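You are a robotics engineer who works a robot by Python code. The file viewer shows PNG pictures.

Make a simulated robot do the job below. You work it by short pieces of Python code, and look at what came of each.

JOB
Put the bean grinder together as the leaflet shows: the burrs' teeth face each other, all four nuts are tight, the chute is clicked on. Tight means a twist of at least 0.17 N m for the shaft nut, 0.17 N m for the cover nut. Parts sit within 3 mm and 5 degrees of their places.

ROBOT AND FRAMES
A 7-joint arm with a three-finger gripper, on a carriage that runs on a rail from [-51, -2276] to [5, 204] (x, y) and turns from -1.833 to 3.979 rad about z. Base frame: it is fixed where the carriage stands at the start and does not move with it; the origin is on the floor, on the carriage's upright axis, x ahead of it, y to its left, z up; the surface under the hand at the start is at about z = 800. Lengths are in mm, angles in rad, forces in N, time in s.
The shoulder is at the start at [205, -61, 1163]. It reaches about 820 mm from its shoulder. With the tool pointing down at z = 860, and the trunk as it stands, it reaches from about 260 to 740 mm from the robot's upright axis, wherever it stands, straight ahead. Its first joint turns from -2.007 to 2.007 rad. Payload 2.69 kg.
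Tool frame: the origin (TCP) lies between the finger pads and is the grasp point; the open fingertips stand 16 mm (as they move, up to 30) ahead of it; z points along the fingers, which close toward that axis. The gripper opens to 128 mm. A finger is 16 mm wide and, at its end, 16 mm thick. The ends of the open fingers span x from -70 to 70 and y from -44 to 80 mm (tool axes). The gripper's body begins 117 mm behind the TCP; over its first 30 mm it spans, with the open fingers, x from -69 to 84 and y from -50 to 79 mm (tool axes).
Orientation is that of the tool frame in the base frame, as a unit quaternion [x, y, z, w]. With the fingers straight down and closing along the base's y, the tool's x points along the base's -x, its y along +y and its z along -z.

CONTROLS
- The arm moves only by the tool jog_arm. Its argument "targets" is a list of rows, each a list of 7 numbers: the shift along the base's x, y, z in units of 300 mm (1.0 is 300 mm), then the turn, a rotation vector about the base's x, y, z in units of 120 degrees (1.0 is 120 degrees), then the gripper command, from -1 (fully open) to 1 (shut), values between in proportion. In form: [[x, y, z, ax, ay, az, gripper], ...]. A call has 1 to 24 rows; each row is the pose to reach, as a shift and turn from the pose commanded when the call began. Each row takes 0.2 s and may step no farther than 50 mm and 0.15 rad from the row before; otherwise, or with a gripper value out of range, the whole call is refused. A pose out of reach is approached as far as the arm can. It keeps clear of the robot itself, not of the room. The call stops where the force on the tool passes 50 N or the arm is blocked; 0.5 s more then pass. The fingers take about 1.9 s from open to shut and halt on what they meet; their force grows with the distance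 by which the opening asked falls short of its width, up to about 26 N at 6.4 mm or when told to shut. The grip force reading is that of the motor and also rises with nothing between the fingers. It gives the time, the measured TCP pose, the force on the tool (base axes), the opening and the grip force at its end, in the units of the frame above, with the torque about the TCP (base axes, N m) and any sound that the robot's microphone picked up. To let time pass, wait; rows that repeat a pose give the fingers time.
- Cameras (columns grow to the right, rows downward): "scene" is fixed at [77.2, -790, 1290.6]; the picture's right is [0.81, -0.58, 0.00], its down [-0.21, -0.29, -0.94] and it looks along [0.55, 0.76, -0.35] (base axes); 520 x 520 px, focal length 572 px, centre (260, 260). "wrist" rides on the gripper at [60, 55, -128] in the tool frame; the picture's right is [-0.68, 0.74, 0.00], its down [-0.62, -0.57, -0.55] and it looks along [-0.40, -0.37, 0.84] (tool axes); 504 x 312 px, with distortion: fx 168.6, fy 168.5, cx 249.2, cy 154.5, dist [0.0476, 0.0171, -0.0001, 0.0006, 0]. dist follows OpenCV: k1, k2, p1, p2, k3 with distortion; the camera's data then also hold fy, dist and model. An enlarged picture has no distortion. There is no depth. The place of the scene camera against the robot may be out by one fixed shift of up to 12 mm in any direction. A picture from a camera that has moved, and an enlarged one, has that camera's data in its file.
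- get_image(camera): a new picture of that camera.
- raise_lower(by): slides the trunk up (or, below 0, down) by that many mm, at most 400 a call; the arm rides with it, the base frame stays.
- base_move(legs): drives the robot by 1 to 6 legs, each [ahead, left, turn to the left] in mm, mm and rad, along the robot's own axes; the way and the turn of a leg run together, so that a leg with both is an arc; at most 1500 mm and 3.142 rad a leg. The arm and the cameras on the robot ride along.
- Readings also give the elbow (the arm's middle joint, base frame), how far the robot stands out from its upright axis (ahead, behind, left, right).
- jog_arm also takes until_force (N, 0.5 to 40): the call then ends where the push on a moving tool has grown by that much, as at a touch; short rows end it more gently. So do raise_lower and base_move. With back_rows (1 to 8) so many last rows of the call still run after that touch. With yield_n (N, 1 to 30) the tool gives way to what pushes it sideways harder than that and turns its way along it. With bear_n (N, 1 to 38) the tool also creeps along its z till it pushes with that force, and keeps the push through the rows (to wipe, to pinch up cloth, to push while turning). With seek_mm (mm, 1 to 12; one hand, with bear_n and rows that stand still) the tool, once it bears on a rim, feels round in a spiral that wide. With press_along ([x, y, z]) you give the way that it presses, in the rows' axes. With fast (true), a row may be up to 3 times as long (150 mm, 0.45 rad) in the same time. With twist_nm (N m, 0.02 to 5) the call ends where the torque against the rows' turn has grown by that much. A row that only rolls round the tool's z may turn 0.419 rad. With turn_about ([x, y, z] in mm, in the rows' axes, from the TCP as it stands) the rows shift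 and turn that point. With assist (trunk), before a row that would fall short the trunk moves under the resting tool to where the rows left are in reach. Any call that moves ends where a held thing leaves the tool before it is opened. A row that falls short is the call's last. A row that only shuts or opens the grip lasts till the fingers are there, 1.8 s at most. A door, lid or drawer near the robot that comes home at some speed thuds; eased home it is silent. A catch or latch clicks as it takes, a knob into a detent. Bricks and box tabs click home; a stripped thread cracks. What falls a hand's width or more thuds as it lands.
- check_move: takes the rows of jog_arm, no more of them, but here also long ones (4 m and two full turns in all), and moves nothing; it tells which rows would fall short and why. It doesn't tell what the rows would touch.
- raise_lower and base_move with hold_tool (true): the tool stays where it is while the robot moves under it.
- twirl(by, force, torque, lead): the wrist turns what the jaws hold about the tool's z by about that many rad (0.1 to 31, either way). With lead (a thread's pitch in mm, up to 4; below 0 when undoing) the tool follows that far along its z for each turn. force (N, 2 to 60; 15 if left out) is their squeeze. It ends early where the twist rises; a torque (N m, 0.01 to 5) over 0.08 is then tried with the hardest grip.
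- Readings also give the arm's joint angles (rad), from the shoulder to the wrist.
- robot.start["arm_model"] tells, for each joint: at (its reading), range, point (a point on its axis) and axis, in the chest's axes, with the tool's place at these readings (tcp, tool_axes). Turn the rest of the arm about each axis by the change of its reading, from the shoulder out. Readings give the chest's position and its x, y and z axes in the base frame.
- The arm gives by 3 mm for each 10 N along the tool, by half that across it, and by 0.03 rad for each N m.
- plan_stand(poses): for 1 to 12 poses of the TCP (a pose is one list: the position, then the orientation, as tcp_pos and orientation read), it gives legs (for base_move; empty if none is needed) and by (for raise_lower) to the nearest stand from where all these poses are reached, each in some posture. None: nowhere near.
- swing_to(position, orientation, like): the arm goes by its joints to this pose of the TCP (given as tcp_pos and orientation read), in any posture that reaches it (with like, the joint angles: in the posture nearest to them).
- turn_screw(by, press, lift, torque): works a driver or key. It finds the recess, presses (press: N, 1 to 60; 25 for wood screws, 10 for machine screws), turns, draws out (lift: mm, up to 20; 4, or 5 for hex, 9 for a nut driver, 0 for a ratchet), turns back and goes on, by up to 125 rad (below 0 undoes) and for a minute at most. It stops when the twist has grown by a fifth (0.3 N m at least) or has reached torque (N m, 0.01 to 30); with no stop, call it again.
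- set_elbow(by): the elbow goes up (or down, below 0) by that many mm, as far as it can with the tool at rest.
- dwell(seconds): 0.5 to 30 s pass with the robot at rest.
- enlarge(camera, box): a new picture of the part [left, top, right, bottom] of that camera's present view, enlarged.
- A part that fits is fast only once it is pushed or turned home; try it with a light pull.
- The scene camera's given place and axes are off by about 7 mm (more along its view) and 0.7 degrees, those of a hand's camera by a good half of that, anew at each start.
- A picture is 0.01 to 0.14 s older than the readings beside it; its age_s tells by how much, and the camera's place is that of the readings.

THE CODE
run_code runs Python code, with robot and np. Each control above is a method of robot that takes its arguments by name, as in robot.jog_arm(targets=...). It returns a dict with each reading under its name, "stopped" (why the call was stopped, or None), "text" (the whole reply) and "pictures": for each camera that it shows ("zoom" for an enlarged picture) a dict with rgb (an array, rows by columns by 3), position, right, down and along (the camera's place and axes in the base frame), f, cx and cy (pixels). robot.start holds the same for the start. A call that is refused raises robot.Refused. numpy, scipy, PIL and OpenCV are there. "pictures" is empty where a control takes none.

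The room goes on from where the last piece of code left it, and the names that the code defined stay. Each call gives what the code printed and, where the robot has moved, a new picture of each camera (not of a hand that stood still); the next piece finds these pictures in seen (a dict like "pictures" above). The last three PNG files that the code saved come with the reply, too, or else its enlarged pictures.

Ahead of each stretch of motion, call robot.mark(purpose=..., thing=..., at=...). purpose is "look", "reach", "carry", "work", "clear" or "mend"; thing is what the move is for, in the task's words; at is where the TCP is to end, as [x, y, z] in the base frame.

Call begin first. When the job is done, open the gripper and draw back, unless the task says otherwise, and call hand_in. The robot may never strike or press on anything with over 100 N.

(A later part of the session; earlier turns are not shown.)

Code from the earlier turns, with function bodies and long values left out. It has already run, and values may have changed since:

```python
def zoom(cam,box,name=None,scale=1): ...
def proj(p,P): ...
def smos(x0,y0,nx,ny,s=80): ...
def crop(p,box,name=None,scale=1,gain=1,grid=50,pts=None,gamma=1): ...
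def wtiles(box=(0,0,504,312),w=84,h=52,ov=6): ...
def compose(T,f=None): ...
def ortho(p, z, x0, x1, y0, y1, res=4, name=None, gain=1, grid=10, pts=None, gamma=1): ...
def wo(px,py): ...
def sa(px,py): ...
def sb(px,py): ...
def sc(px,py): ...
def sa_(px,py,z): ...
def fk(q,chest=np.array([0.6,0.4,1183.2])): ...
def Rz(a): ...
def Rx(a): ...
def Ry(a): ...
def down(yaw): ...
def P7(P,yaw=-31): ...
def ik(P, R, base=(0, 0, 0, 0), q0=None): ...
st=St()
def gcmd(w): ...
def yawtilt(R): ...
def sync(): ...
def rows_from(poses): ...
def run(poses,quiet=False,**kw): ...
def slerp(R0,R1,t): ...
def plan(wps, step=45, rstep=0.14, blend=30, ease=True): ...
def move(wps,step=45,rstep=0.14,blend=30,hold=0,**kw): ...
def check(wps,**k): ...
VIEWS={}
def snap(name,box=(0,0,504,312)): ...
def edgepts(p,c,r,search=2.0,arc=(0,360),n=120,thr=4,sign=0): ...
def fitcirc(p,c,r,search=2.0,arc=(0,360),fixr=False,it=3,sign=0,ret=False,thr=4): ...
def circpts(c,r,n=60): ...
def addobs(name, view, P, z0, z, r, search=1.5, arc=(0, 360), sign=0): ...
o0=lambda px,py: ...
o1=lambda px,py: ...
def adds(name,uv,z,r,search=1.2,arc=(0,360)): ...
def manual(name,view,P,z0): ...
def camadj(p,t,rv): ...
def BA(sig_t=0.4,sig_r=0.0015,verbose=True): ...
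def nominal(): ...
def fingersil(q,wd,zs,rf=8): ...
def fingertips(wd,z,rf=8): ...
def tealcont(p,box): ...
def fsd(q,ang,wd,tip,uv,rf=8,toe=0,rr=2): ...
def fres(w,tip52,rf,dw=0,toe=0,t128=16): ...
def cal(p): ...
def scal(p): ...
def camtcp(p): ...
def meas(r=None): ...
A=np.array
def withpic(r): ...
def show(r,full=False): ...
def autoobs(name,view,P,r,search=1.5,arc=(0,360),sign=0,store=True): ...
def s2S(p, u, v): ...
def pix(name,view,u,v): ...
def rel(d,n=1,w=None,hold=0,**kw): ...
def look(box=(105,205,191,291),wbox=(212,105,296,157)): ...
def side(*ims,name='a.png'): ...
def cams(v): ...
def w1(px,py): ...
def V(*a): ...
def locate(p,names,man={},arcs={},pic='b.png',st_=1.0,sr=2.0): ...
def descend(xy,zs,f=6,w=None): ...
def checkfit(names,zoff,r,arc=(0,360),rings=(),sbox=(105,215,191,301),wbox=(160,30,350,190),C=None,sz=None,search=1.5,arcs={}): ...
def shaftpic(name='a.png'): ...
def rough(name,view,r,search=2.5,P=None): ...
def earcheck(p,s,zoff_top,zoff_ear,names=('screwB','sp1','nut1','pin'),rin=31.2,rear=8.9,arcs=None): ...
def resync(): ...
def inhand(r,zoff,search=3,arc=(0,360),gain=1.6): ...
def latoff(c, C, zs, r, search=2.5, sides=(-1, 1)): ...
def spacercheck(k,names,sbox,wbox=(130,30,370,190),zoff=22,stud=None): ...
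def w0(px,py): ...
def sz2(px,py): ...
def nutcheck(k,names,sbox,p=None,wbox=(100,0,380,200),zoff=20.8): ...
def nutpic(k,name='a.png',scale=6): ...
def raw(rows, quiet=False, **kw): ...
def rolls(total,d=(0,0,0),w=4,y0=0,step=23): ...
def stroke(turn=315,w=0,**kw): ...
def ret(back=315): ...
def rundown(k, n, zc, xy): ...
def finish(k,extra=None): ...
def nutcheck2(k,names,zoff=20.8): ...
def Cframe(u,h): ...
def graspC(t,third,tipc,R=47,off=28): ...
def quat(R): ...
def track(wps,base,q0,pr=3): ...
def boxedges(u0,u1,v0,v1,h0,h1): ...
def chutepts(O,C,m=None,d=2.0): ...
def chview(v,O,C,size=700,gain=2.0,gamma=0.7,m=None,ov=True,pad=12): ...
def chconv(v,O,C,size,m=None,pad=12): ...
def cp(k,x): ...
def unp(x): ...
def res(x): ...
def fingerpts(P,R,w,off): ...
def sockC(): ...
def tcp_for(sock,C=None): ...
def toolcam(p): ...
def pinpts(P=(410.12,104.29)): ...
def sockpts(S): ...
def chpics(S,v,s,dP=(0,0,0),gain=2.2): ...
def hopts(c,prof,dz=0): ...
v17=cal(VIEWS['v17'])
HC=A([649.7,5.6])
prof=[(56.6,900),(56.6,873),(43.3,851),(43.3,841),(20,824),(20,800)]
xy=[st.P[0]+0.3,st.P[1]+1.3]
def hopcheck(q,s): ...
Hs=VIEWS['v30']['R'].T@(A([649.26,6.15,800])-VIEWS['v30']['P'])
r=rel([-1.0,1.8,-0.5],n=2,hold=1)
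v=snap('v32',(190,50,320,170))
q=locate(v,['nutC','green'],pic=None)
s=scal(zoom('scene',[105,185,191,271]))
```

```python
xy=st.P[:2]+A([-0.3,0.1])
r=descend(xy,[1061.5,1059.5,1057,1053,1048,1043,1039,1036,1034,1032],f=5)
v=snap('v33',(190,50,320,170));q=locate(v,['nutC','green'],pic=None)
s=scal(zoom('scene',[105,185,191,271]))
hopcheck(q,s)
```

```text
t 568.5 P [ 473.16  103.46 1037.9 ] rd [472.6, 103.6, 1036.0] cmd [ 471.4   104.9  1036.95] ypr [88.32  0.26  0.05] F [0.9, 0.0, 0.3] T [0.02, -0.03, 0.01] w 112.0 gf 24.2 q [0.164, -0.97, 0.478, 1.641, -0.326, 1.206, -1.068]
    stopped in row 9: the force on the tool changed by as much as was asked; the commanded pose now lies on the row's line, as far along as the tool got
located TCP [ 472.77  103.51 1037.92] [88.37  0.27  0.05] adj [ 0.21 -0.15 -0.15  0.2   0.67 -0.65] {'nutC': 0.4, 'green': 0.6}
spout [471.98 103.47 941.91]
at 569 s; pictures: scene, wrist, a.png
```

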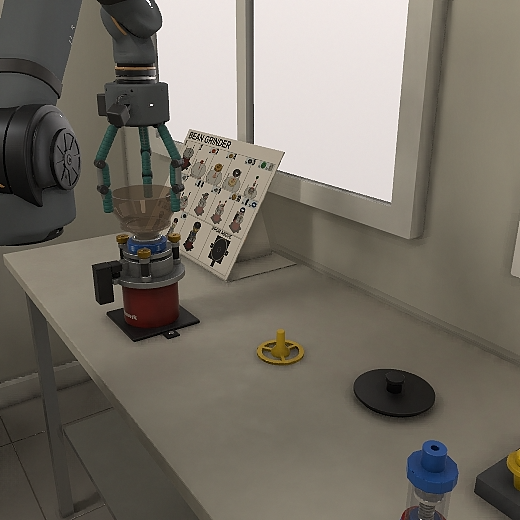

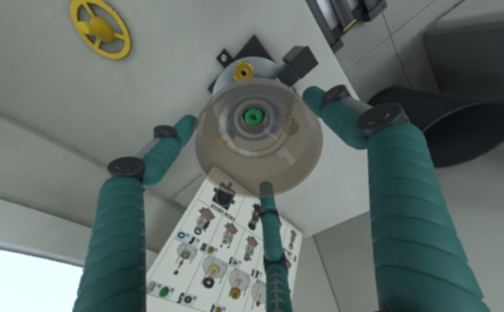

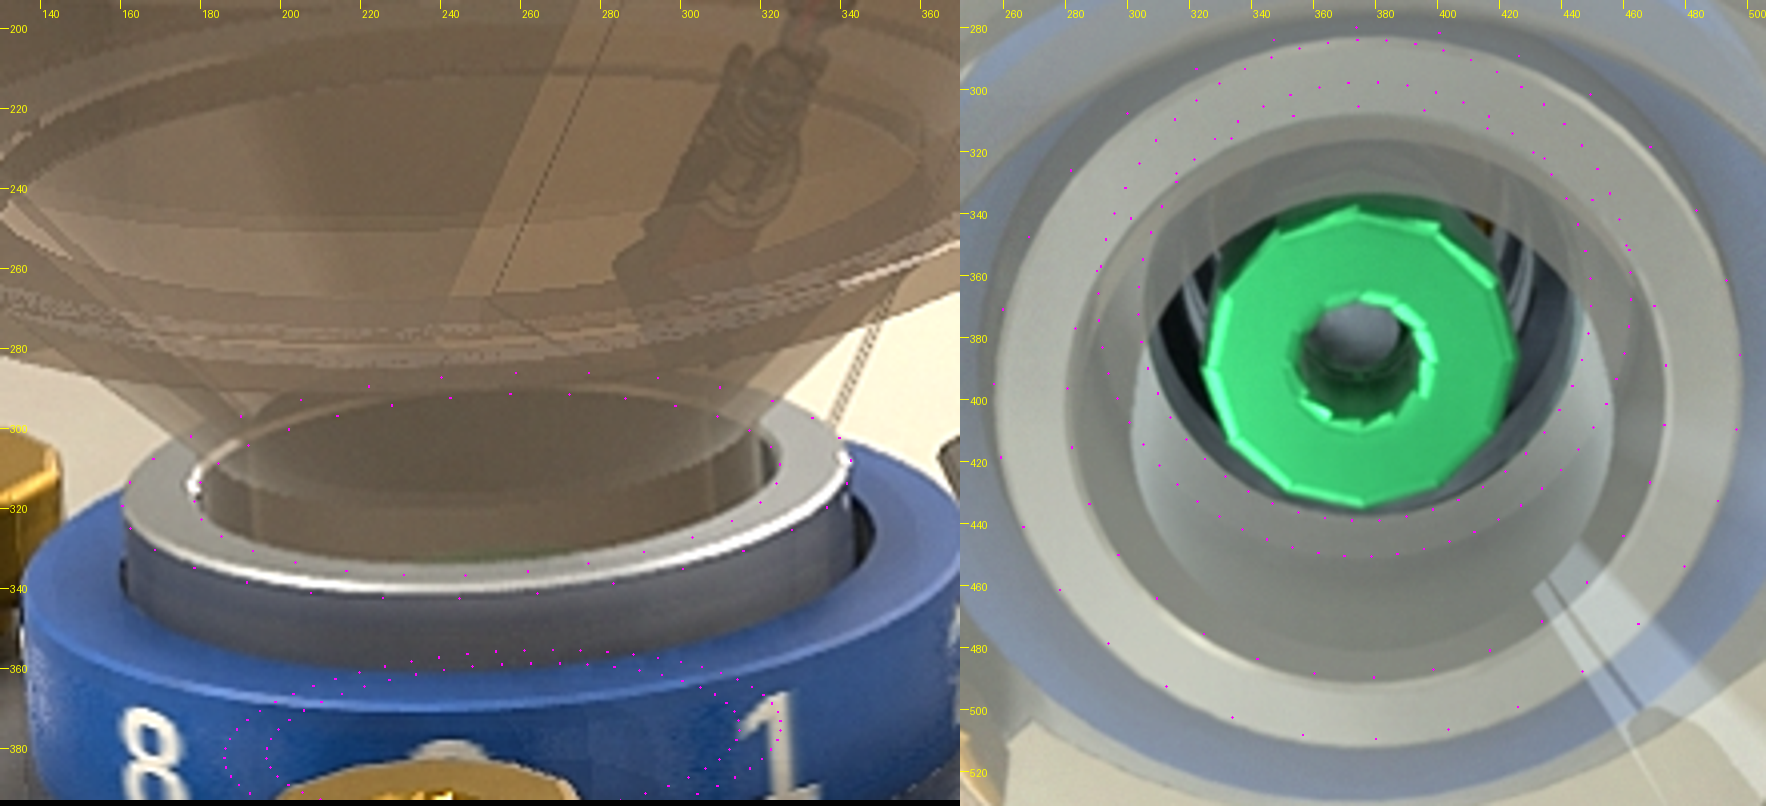

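```python
sG=scal(zoom('scene',[238,305,324,391]));sL=scal(zoom('scene',[350,347,440,437]))
GC=A([587.7,-134.1]);gprof=[(38.7,805),(38.7,800),(31,805),(15,805),(6.7,820),(6.7,843)]
LC=A([644.4,-327.4]);lprof=[(57,813),(57,809),(12.5,833.6),(10,813)]
side(crop(sG,[80,100,440,400],None,2.6,1.3,pts=proj(sG,hopts(GC,gprof))),crop(sL,[0,100,520,440],None,1.9,2.0,gamma=0.7,pts=proj(sL,hopts(LC,lprof))))
v12=cal(VIEWS['v27'])
crop(v17,[2250,780,2750,1130],'b.png',2.4,1.7,pts=proj(v17,hopts(LC,lprof)))
```

```text
at 569 s; pictures: a.png, b.png
```

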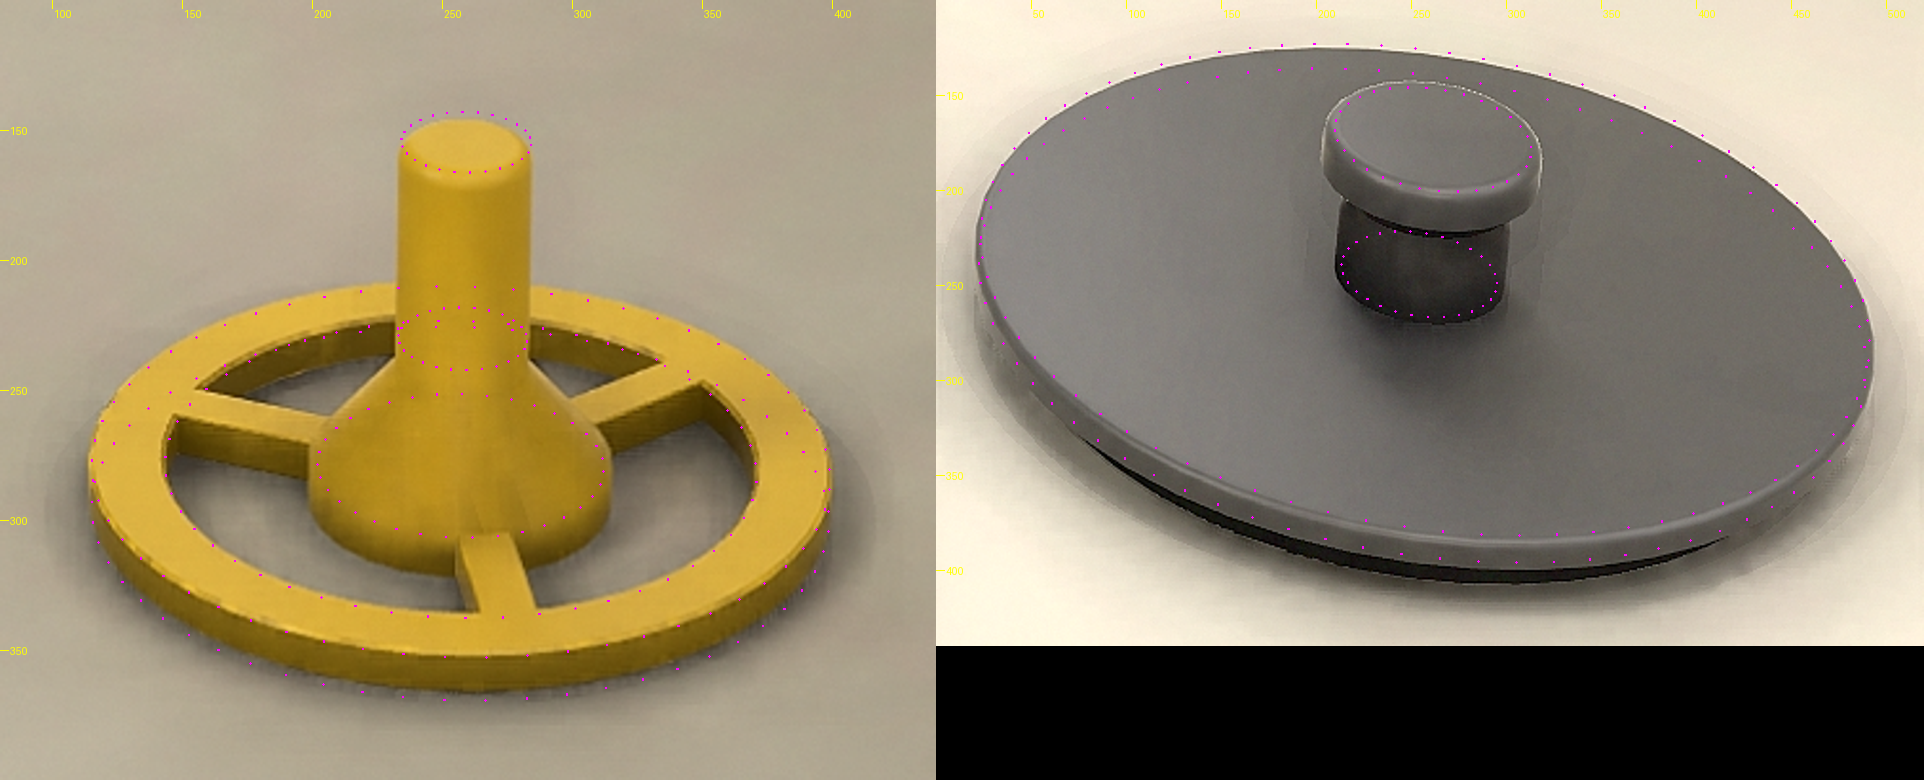

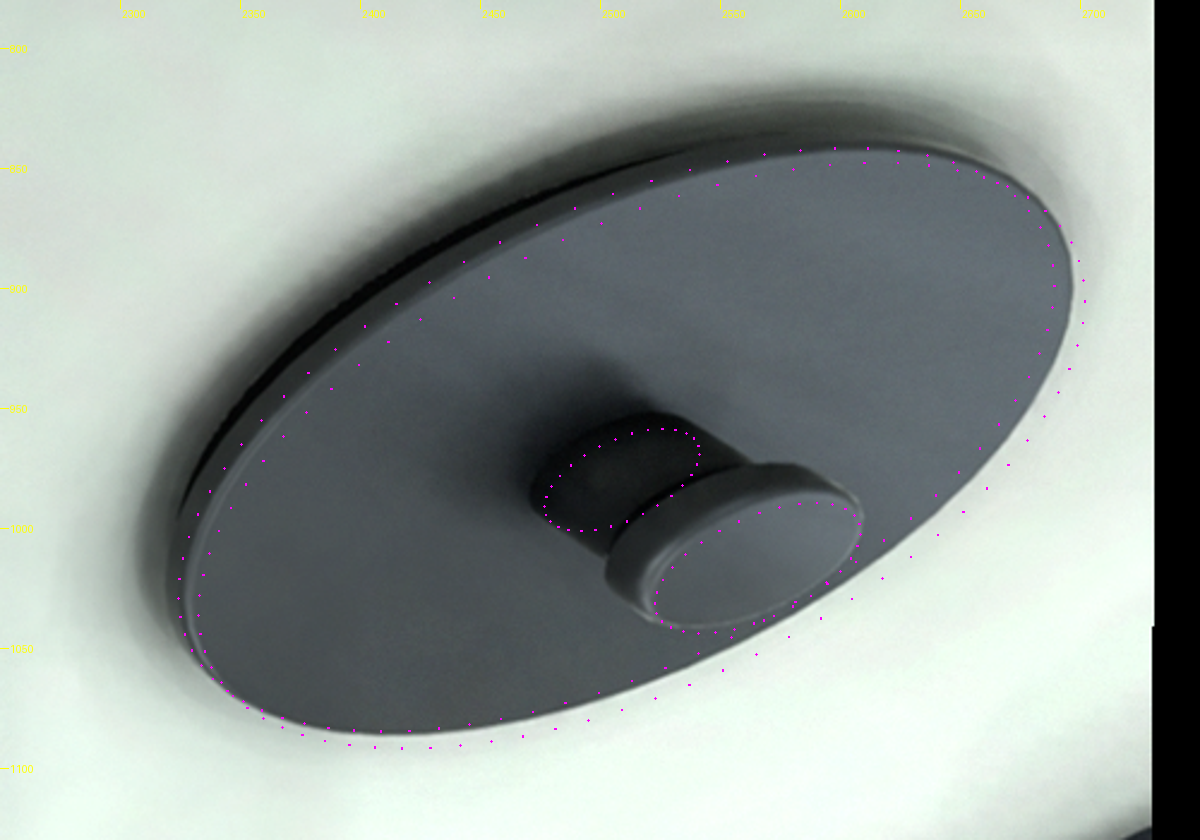

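```python
robot.mark(purpose='clear',thing='hopper',at=[472,103,1085])
run([(st.P,st.R,126)],quiet=True)
move([(V(st.P[0],st.P[1],1070),None,126)],step=25,quiet=True)
robot.mark(purpose='reach',thing='yellow guard',at=[588.2,-133.6,849])
r=move([(V(480,85,1090),None,118),(V(565,-85,1060),None,60),(V(588.2,-133.6,950),None,32),(V(588.2,-133.6,885),None,30)],blend=40)
v=cal(snap('v34',(170,50,340,200)))
o=fitcirc(v,[587.7,-134.1,842.5],6,2.5);o2=fitcirc(v,[587.7,-134.1,805],38.5,2.5);print(o,o2,o[:2]-v['P'][:2],o2[:2]-v['P'][:2])
crop(v,[0,0,v['rgb'].shape[1],v['rgb'].shape[0]],'a.png',1,1.3,grid=200,pts=proj(v,hopts(o2[:2],gprof)))
s=scal(zoom('scene',[90,165,200,275]))
crop(s,[0,0,520,520],'b.png',1.9,1.4,pts=proj(s,hopts([472.1,103.2],prof,142.4)))
```

```text
t 572.9 P [ 588.91 -135.65  887.92] rd [588.6, -136.0, 887.1] cmd [ 588.2 -133.6  885. ] ypr [88.51  0.37 -0.31] F [0.4, 0.6, -0.3] T [0.03, 0.03, -0.03] w 30.8 gf 0.1 q [0.508, -0.726, 0.852, 1.646, -0.201, 0.757, -1.52]
[ 587.77 -133.47  842.5     6.      0.18  114.  ] [ 587.56 -133.86  805.     39.04    0.05  102.  ] [-1.14  2.18] [-1.35  1.79]
at 573 s; pictures: scene, wrist, a.png, b.png
```

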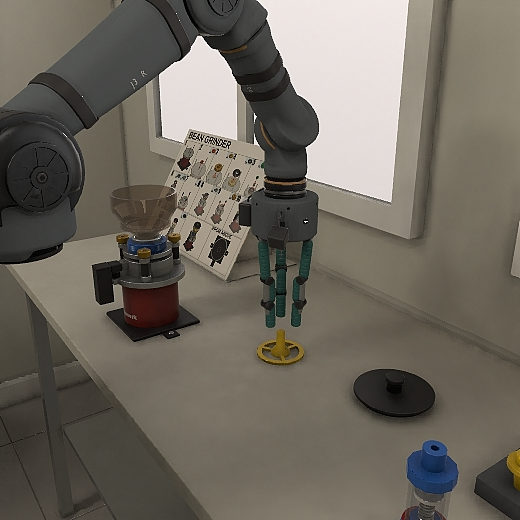

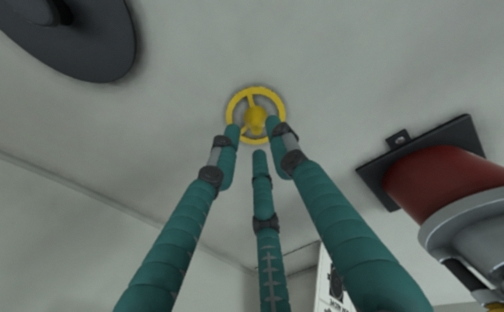

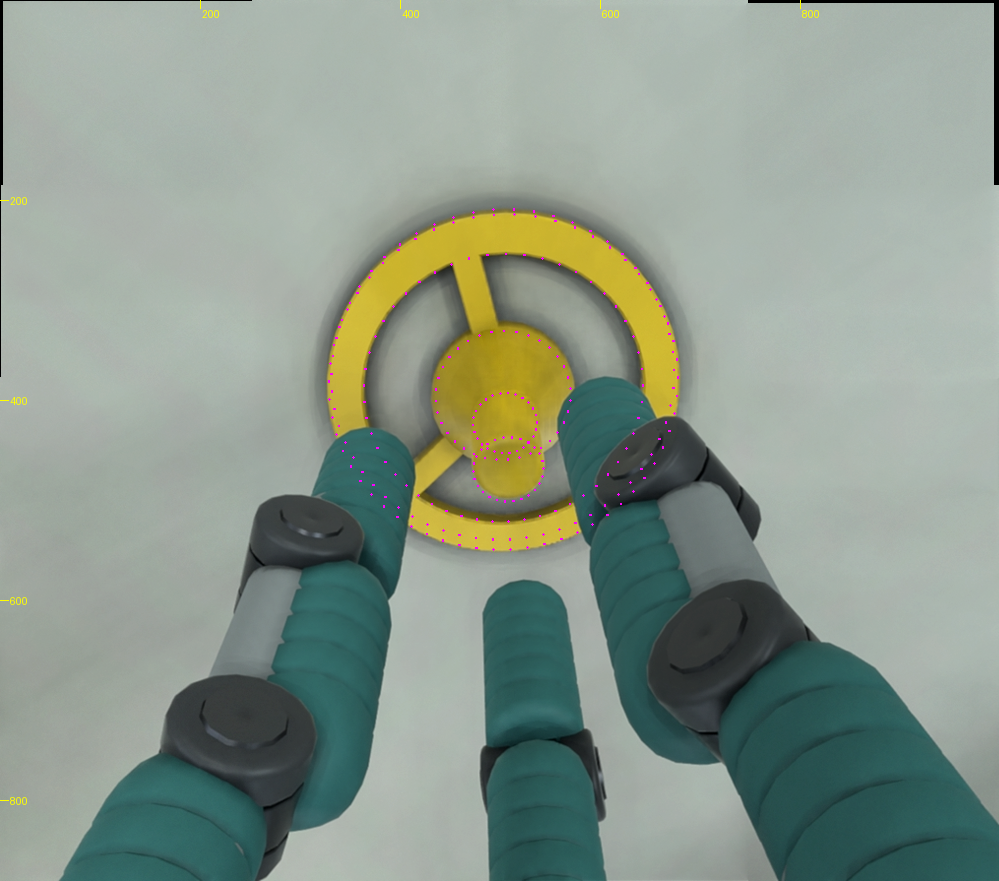

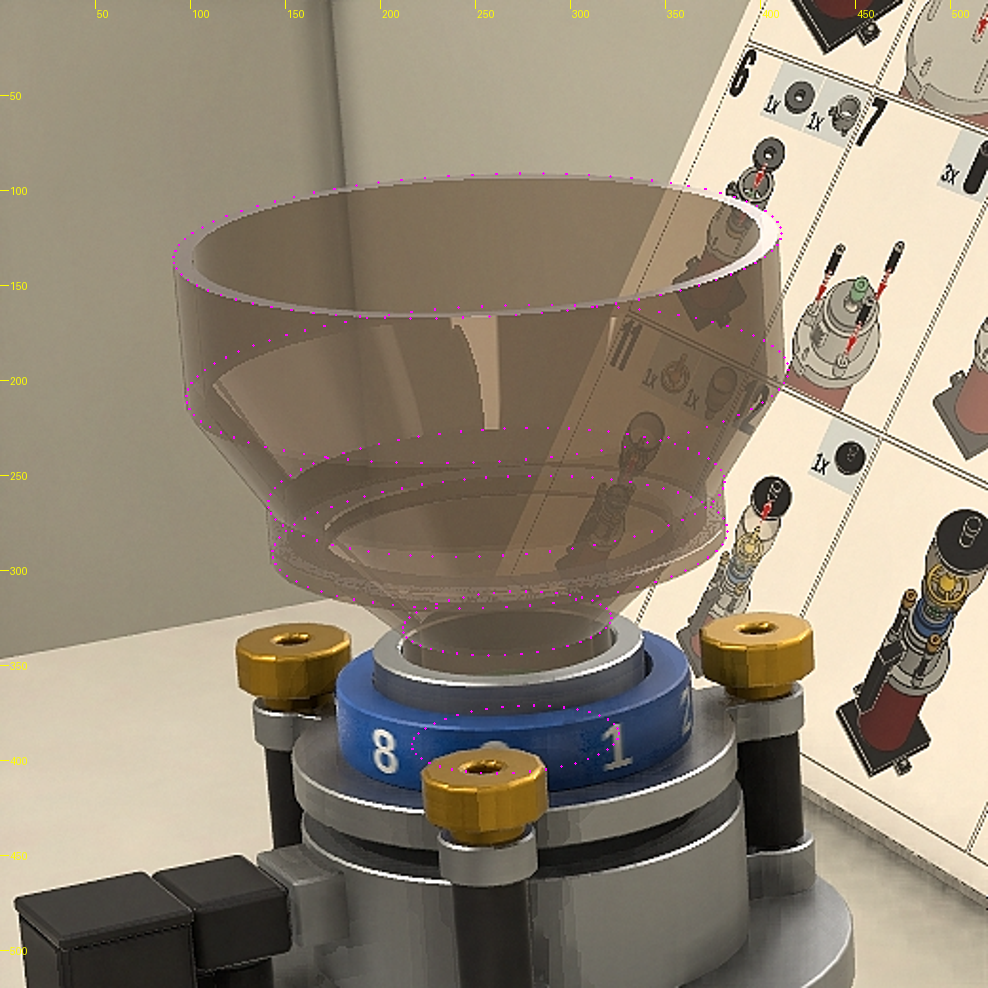

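```python
xy=[587.9,-132.3]
r=descend(xy,[872,860,852,849],f=4,w=26)
if not r['stopped']:
    v=cal(snap('tmp',(170,50,340,200)));o2=fitcirc(v,[587.7,-134.1,805],39,3);d=o2[:2]-v['P'][:2]+A([0.55,0.57]);print(o2,d)
    P=st.P+(V(*d,0) if np.linalg.norm(d)>1.2 else 0)
    r=run([(P,st.R,20),(P,st.R,15),(P,st.R,0)])
    v=snap('v35',(170,50,340,200));c=cal(v);o2=fitcirc(c,[587.7,-134.1,805],39,3);print(o2,o2[:3]-v['P'])
    crop(c,[0,0,c['rgb'].shape[1],c['rgb'].shape[0]],'a.png',1,1.3,grid=200,pts=proj(c,hopts(o2[:2],gprof)))
```

```text
t 574.8 P [ 590.82 -133.62  849.92] rd [588.8, -133.2, 850.9] cmd [ 587.9 -132.3  849. ] ypr [88.61  0.37 -0.3 ] F [-0.4, -0.5, 1.3] T [0.01, -0.01, 0.0] w 25.8 gf 0.1 q [0.504, -0.728, 0.948, 1.632, -0.175, 0.661, -1.487]
[ 589.18 -135.02  805.     38.87    0.03   84.  ] [-1.1  -0.84]
t 575.9 P [ 589.08 -135.45  850.24] rd [588.3, -133.7, 851.4] cmd [ 586.8  -133.14  849.  ] ypr [88.55  0.37 -0.2 ] F [0.0, -0.3, -0.1] T [0.0, 0.03, -0.01] w 13.2 gf 25.2 q [0.51, -0.73, 0.944, 1.639, -0.173, 0.654, -1.489]
    mean force: [-0.18, 0.44, 0.05]
[ 588.39 -136.07  805.     38.91    0.02   86.  ] [ -0.69  -0.63 -45.24]
at 576 s; pictures: scene, wrist, a.png
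```

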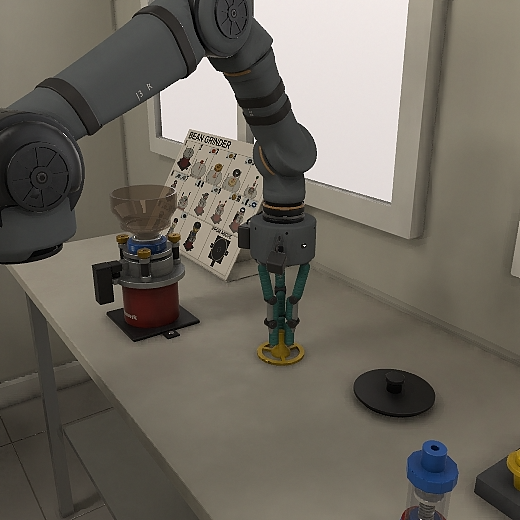

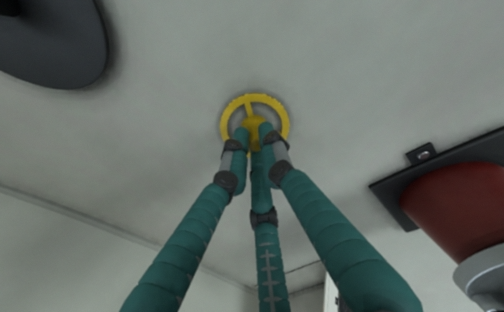

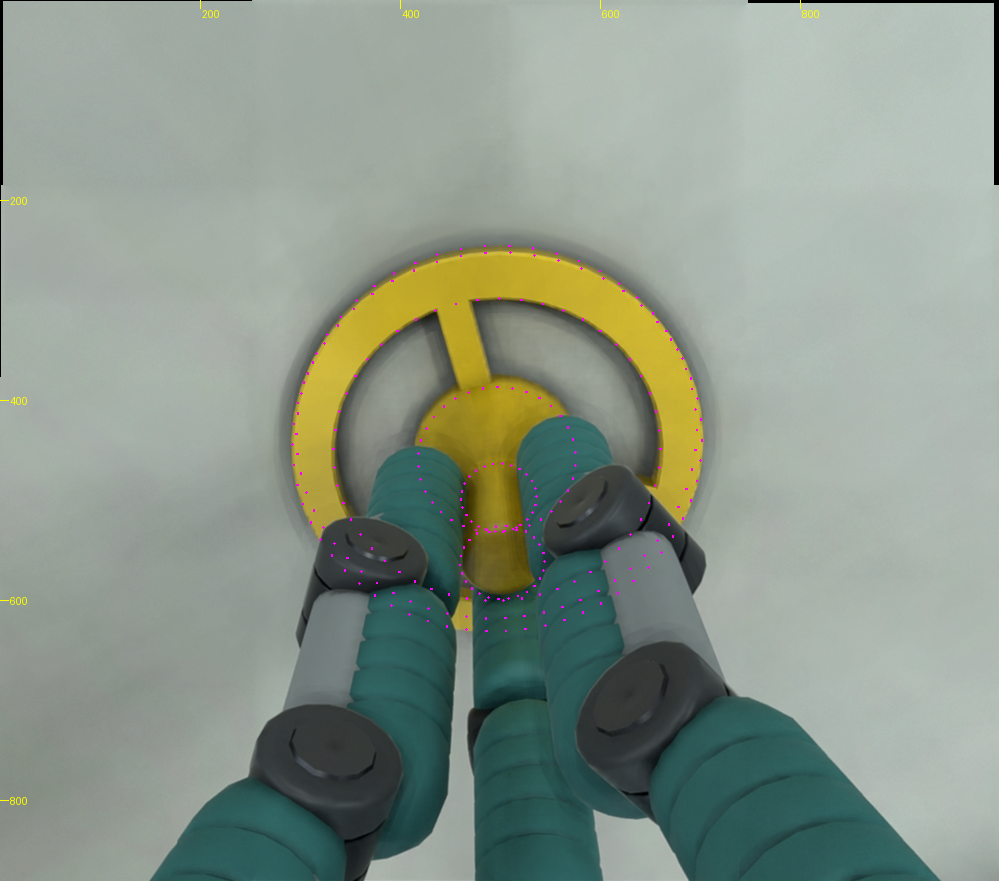

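```python
robot.mark(purpose='carry',thing='yellow guard',at=[472.7,103.8,1037])
r=move([(V(585,-130,920),None,None),(V(540,-40,1110),None,None),(V(472.7,103.6,1125),None,None),(V(472.7,103.6,1080),None,None),(V(472.7,103.6,1054),None,None)],blend=30,step=38)
def gcheck(name):
    v=snap(name,(150,40,360,230));q=locate(v,['nutC'],pic=None)
    og=fitcirc(q,[q['P'][0]-0.6,q['P'][1]-0.6,q['P'][2]-45.3],38.9,2);oh=fitcirc(q,[472.1,103.2,1042.4],56.8,3,thr=2);print('guard',og,'rim',oh)
    s=scal(zoom('scene',[100,175,186,261]))
    pts=np.vstack([circpts(og[:3],39,70),hopts(oh[:2],prof[:4],142.4)])
    a=crop(s,[20,40,500,440],None,2,1.5,pts=proj(s,pts))
    u,w_=proj(q,[472,103,1020])[0];b=crop(q,[u-400,w_-350,u+400,w_+350],None,1.15,1.4,pts=proj(q,pts))
    side(a,b);return q,og,oh
q,og,oh=gcheck('v36')
```

```text
t 579.4 P [ 473.55  102.12 1055.24] rd [473.0, 103.0, 1055.3] cmd [ 472.7  103.6 1054. ] ypr [88.57  0.38  0.1 ] F [-0.6, -0.5, -0.2] T [-0.02, -0.01, 0.02] w 13.2 gf 26.0 q [0.133, -0.929, 0.442, 1.625, -0.346, 1.271, -1.107]
located TCP [ 473.14  102.63 1055.24] [88.57  0.39  0.12] adj [ 0.58  0.06  0.04 -0.07  0.43  0.2 ] {'nutC': 0.1}
guard [ 471.88  101.65 1009.94   38.85    0.18   86.  ] rim [ 471.78  102.92 1042.4    56.41    0.05   87.  ]
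at 579 s; pictures: scene, wrist, a.png
```

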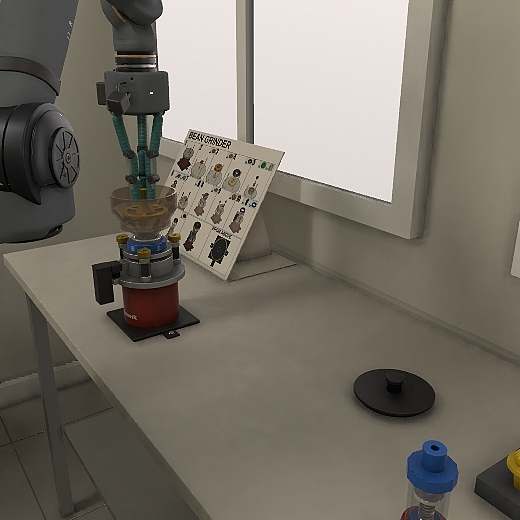

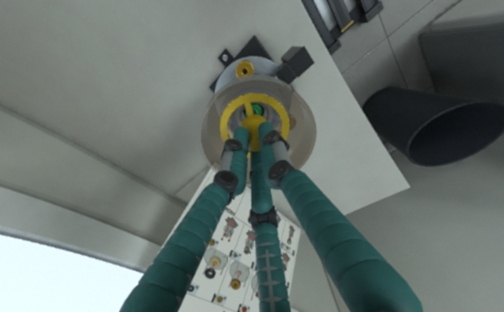

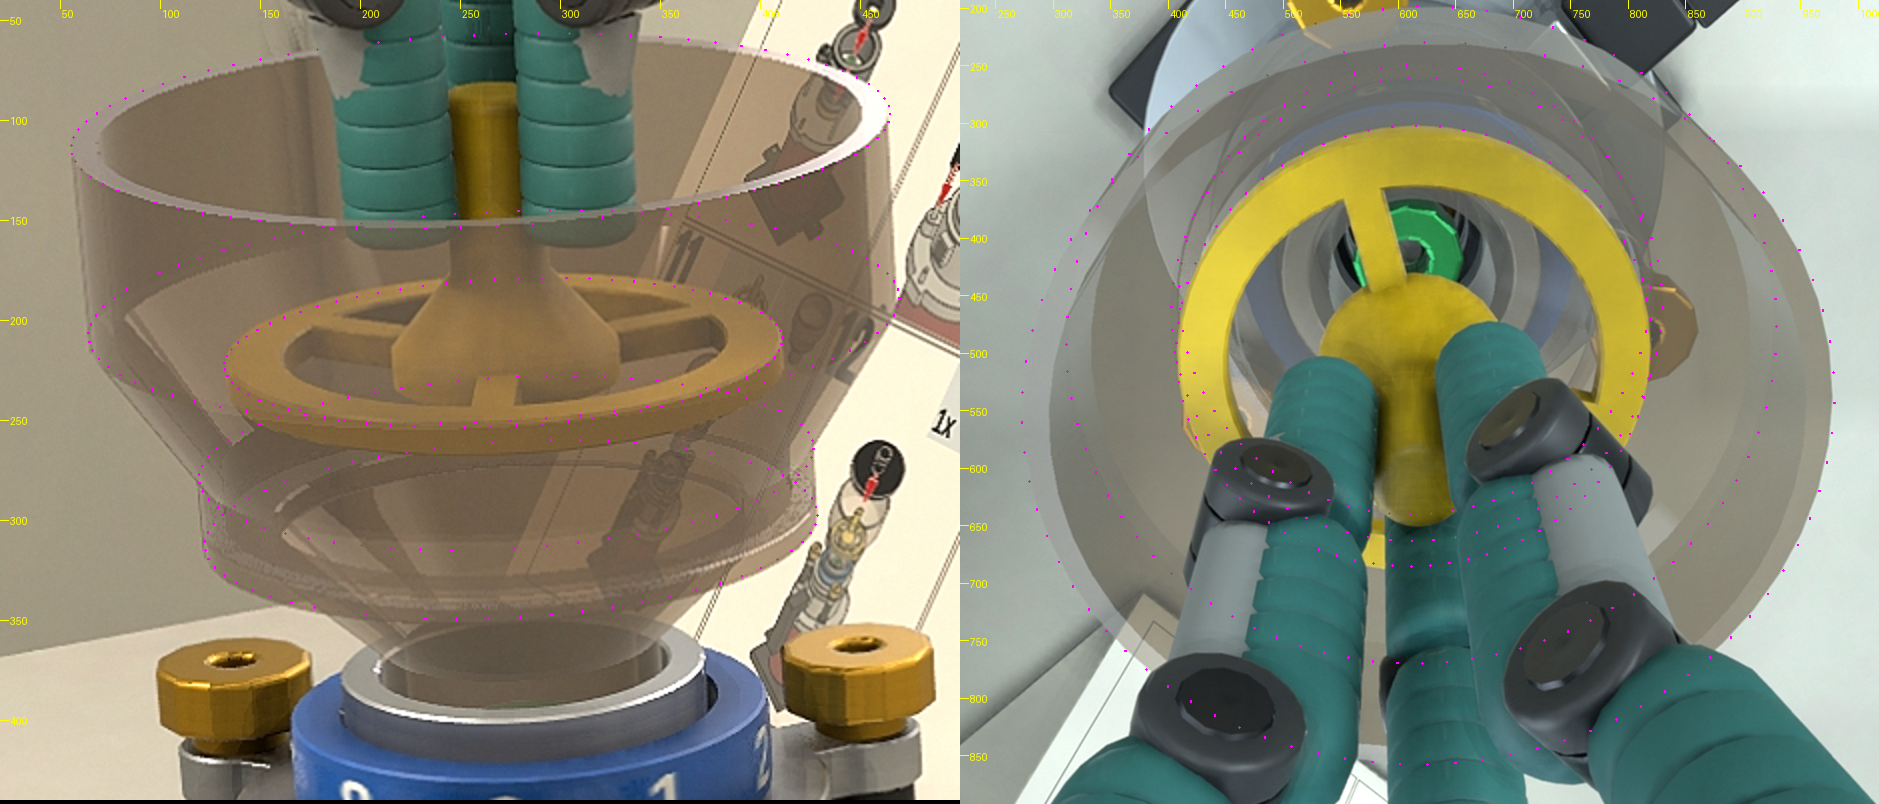

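```python
xy=st.P[:2]+A([0.1,1.0])
r=descend(xy,[1049,1044,1041,1038.5,1036.5,1034.5,1032.5],f=4)
q,og,oh=gcheck('v37')
```

```text
t 581.5 P [ 473.57  102.18 1036.64] rd [473.6, 103.2, 1036.4] cmd [ 472.8   104.6  1036.52] ypr [88.56  0.37 -0.01] F [0.4, 0.3, 0.6] T [-0.02, -0.03, 0.03] w 13.2 gf 25.7 q [0.145, -0.942, 0.473, 1.656, -0.319, 1.192, -1.079]
    stopped in row 7: the force on the tool changed by as much as was asked; the commanded pose now lies on the row's line, as far along as the tool got
located TCP [ 473.89  102.93 1036.8 ] [88.57  0.35  0.02] adj [ 0.26  0.64  0.27 -0.53  0.2   0.08] {'nutC': 0.1}
guard [473.01 102.28 991.5   38.95   0.13  86.  ] rim [ 472.68  103.07 1042.4    56.59    0.06   92.  ]
at 582 s; pictures: scene, wrist, a.png
```

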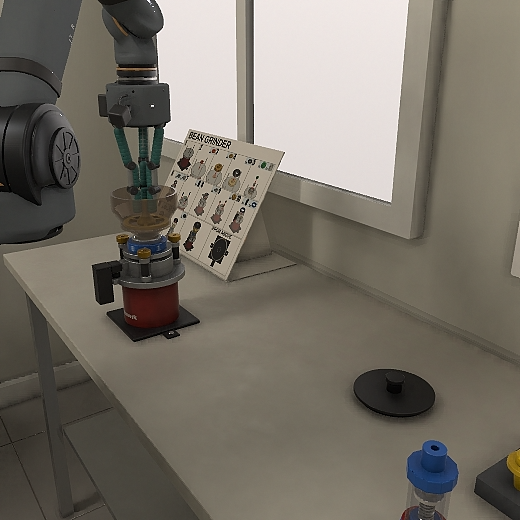

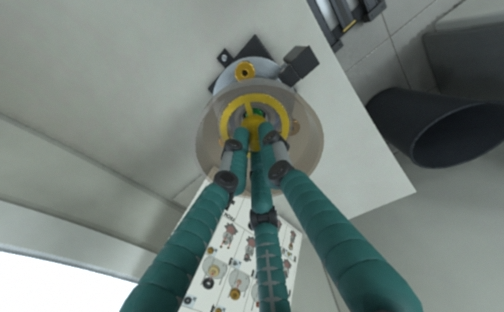

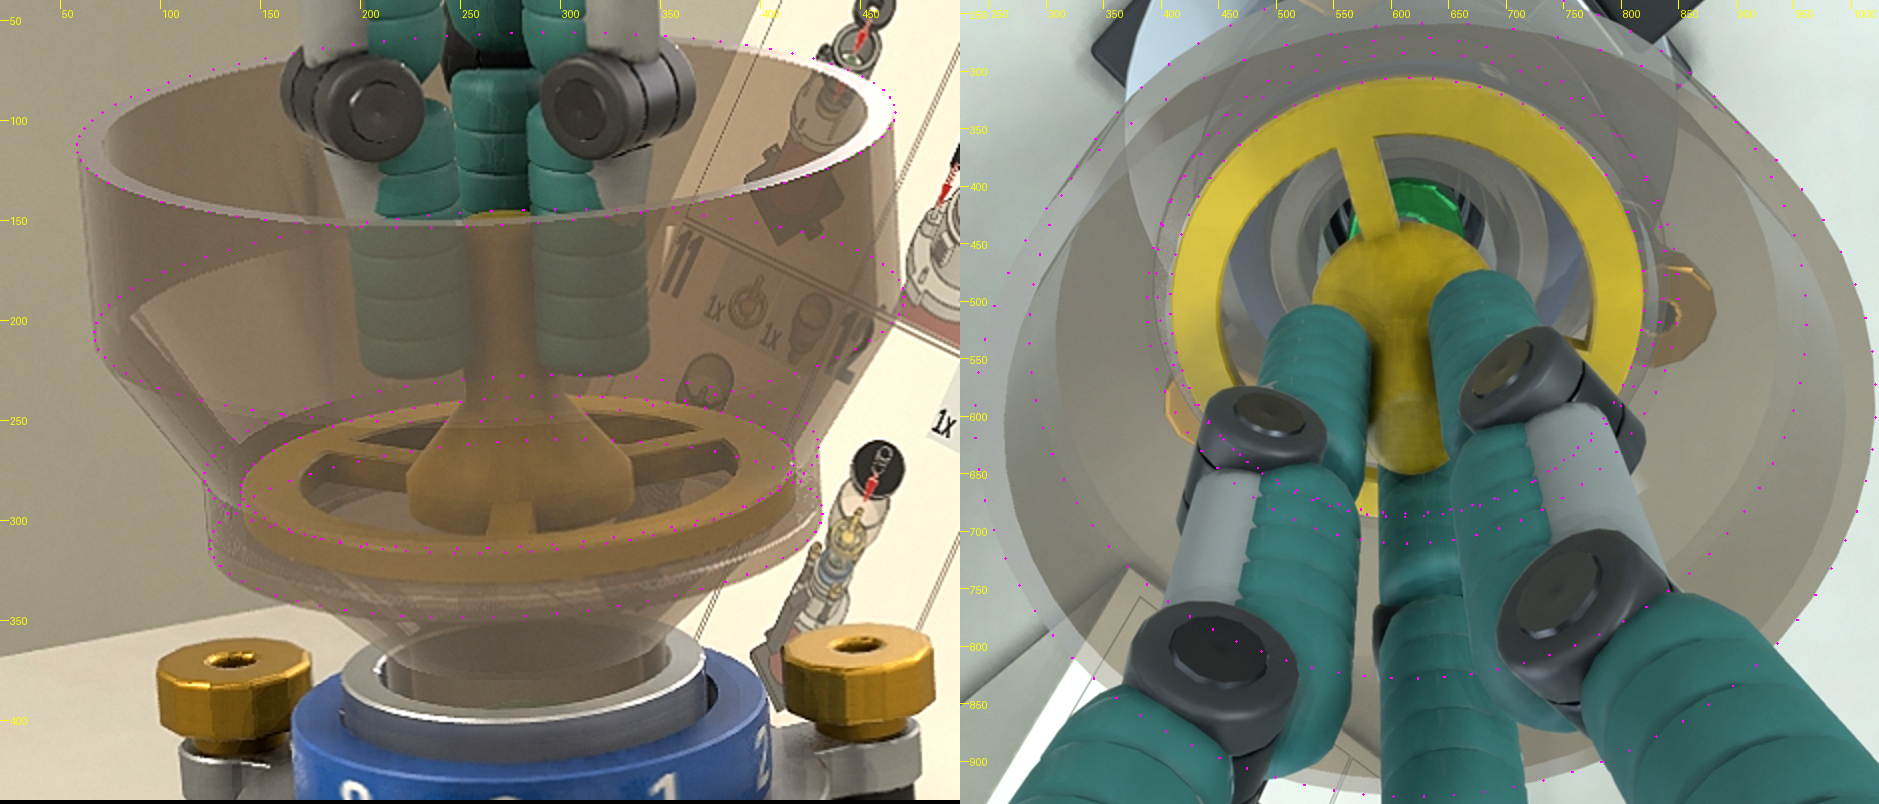

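```python
robot.mark(purpose='clear',thing='yellow guard',at=[472.7,103.6,1095])
run([(st.P,st.R,26)],quiet=True)
move([(V(st.P[0],st.P[1],1078),None,27)],step=25,quiet=True)
robot.mark(purpose='reach',thing='lid',at=[645,-326.8,845.5])
wps=[(V(482,80,1102),None,30),(V(600,-220,1040),None,44),(V(645,-326.8,930),None,44),(V(645,-326.8,880),None,44)]
check(wps)
r=move(wps,blend=40)
v=cal(snap('v38',(150,30,360,200)))
o=fitcirc(v,[644.4,-327.4,833.6],13,2.5,thr=2);o2=fitcirc(v,[644.4,-327.4,812],57,3,(-45,135));print(o,o2,o[:2]-v['P'][:2],o2[:2]-v['P'][:2])
crop(v,[0,0,v['rgb'].shape[1],v['rgb'].shape[0]],'a.png',1,1.5,grid=200,pts=proj(v,hopts(o2[:2],lprof)))
s=scal(zoom('scene',[100,175,186,261]))
crop(s,[0,0,520,520],'b.png',1.9,1.4,pts=proj(s,np.vstack([hopts([472.1,103.2],prof[:4],142.4),hopts([472.1,103.2],gprof,186.5)])))
```

```text
14 every row is in reach
t 586.5 P [ 644.95 -327.76  880.13] rd [643.8, -326.1, 880.9] cmd [ 645.  -326.8  880. ] ypr [88.68  0.55 -0.03] F [0.0, 0.1, -0.3] T [-0.04, 0.04, 0.01] w 43.6 gf 0.1 q [0.585, -0.384, 1.056, 1.203, -0.283, 1.045, -2.03]
[ 645.46 -328.56  833.6    13.26    0.07  120.  ] [ 645.45 -328.65  812.     57.2     0.06   72.  ] [ 0.51 -0.8 ] [ 0.5  -0.88]
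at 587 s; pictures: scene, wrist, a.png, b.png
```

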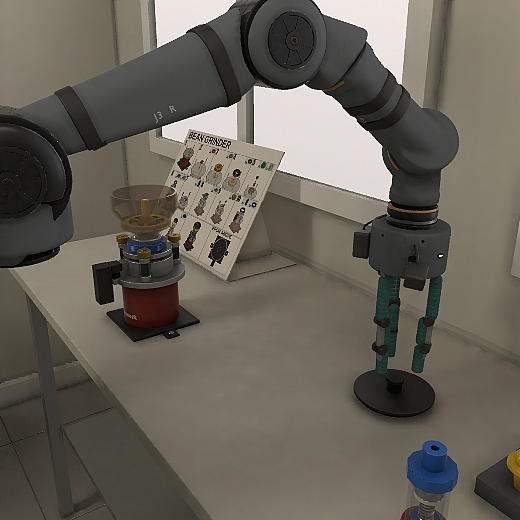

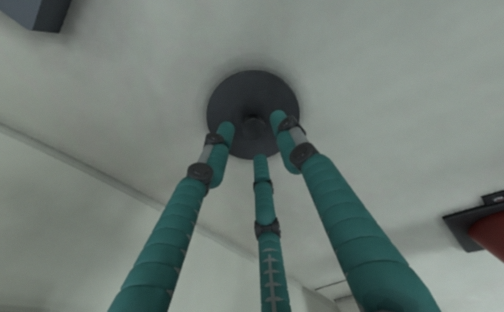

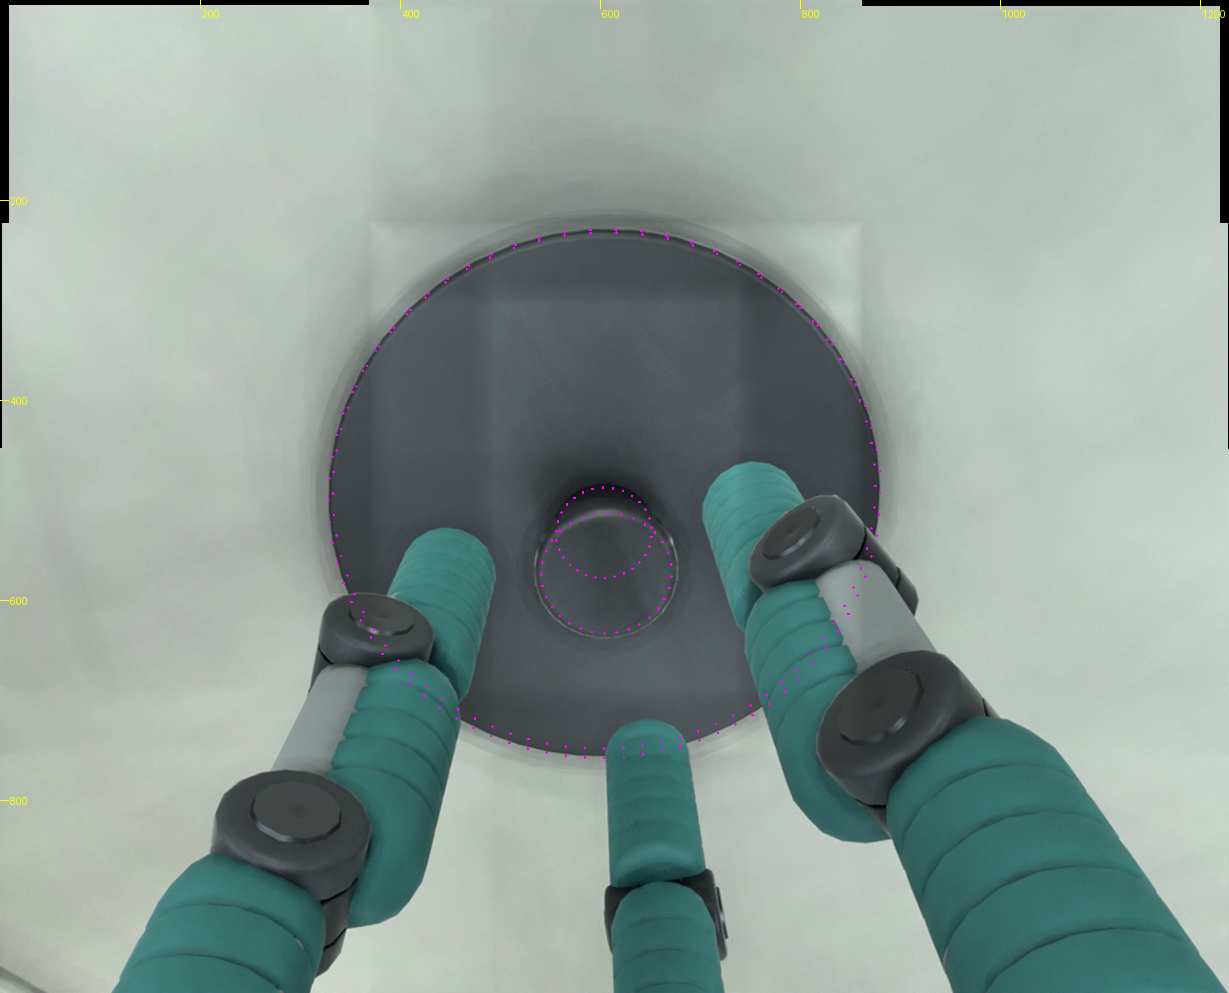

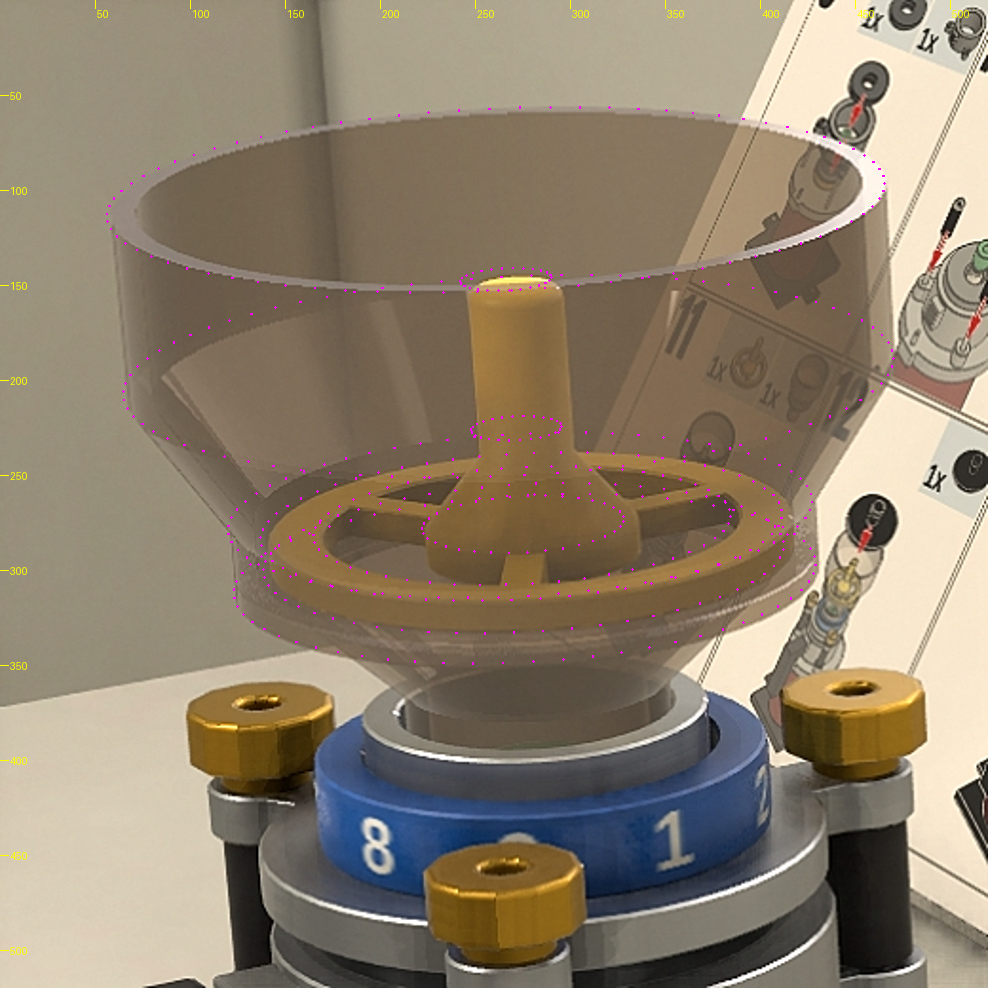

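```python
xy=st.P[:2]+A([0.7,-0.3])
r=descend(xy,[868,856,849,845.5],f=4,w=39)
if not r['stopped']:
    v=cal(snap('tmp',(150,40,360,200)));o2=fitcirc(v,[644.4,-327.4,812],57.2,3,(-45,135));d=o2[:2]-v['P'][:2]+A([0.55,0.57]);print(o2,d)
    P=st.P+(V(*d,0) if np.linalg.norm(d)>1.5 else 0)
    r=run([(P,st.R,33),(P,st.R,28),(P,st.R,0)])
    v=snap('v39',(150,40,360,200));c=cal(v);o2=fitcirc(c,[644.4,-327.4,812],57.2,3,(-45,135));print(o2,o2[:3]-v['P'])
    crop(c,[0,0,c['rgb'].shape[1],c['rgb'].shape[0]],'a.png',1,1.5,grid=200,pts=proj(c,hopts(o2[:2],lprof)))
```

```text
t 588.5 P [ 646.01 -328.82  843.18] rd [645.9, -327.1, 844.2] cmd [ 645.7 -327.1  845.5] ypr [88.84  0.49  0.05] F [-0.5, 0.6, -0.1] T [0.03, -0.04, -0.02] w 38.0 gf 0.1 q [0.578, -0.372, 1.148, 1.169, -0.262, 0.974, -2.012]
[ 644.37 -328.1   812.     56.81    0.06   79.  ] [-1.09  1.29]
t 589.9 P [ 646.1  -326.62  845.84] rd [646.1, -326.8, 844.2] cmd [ 644.61 -325.81  845.5 ] ypr [88.77  0.34  0.08] F [0.1, -0.2, 0.8] T [-0.03, -0.03, 0.0] w 27.3 gf 25.2 q [0.579, -0.377, 1.141, 1.182, -0.258, 0.967, -2.007]
    mean force: [-0.05, 0.05, 0.19]
[ 645.76 -326.94  812.     57.47    0.06   84.  ] [ -0.34  -0.32 -33.84]
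at 590 s; pictures: scene, wrist, a.png
```

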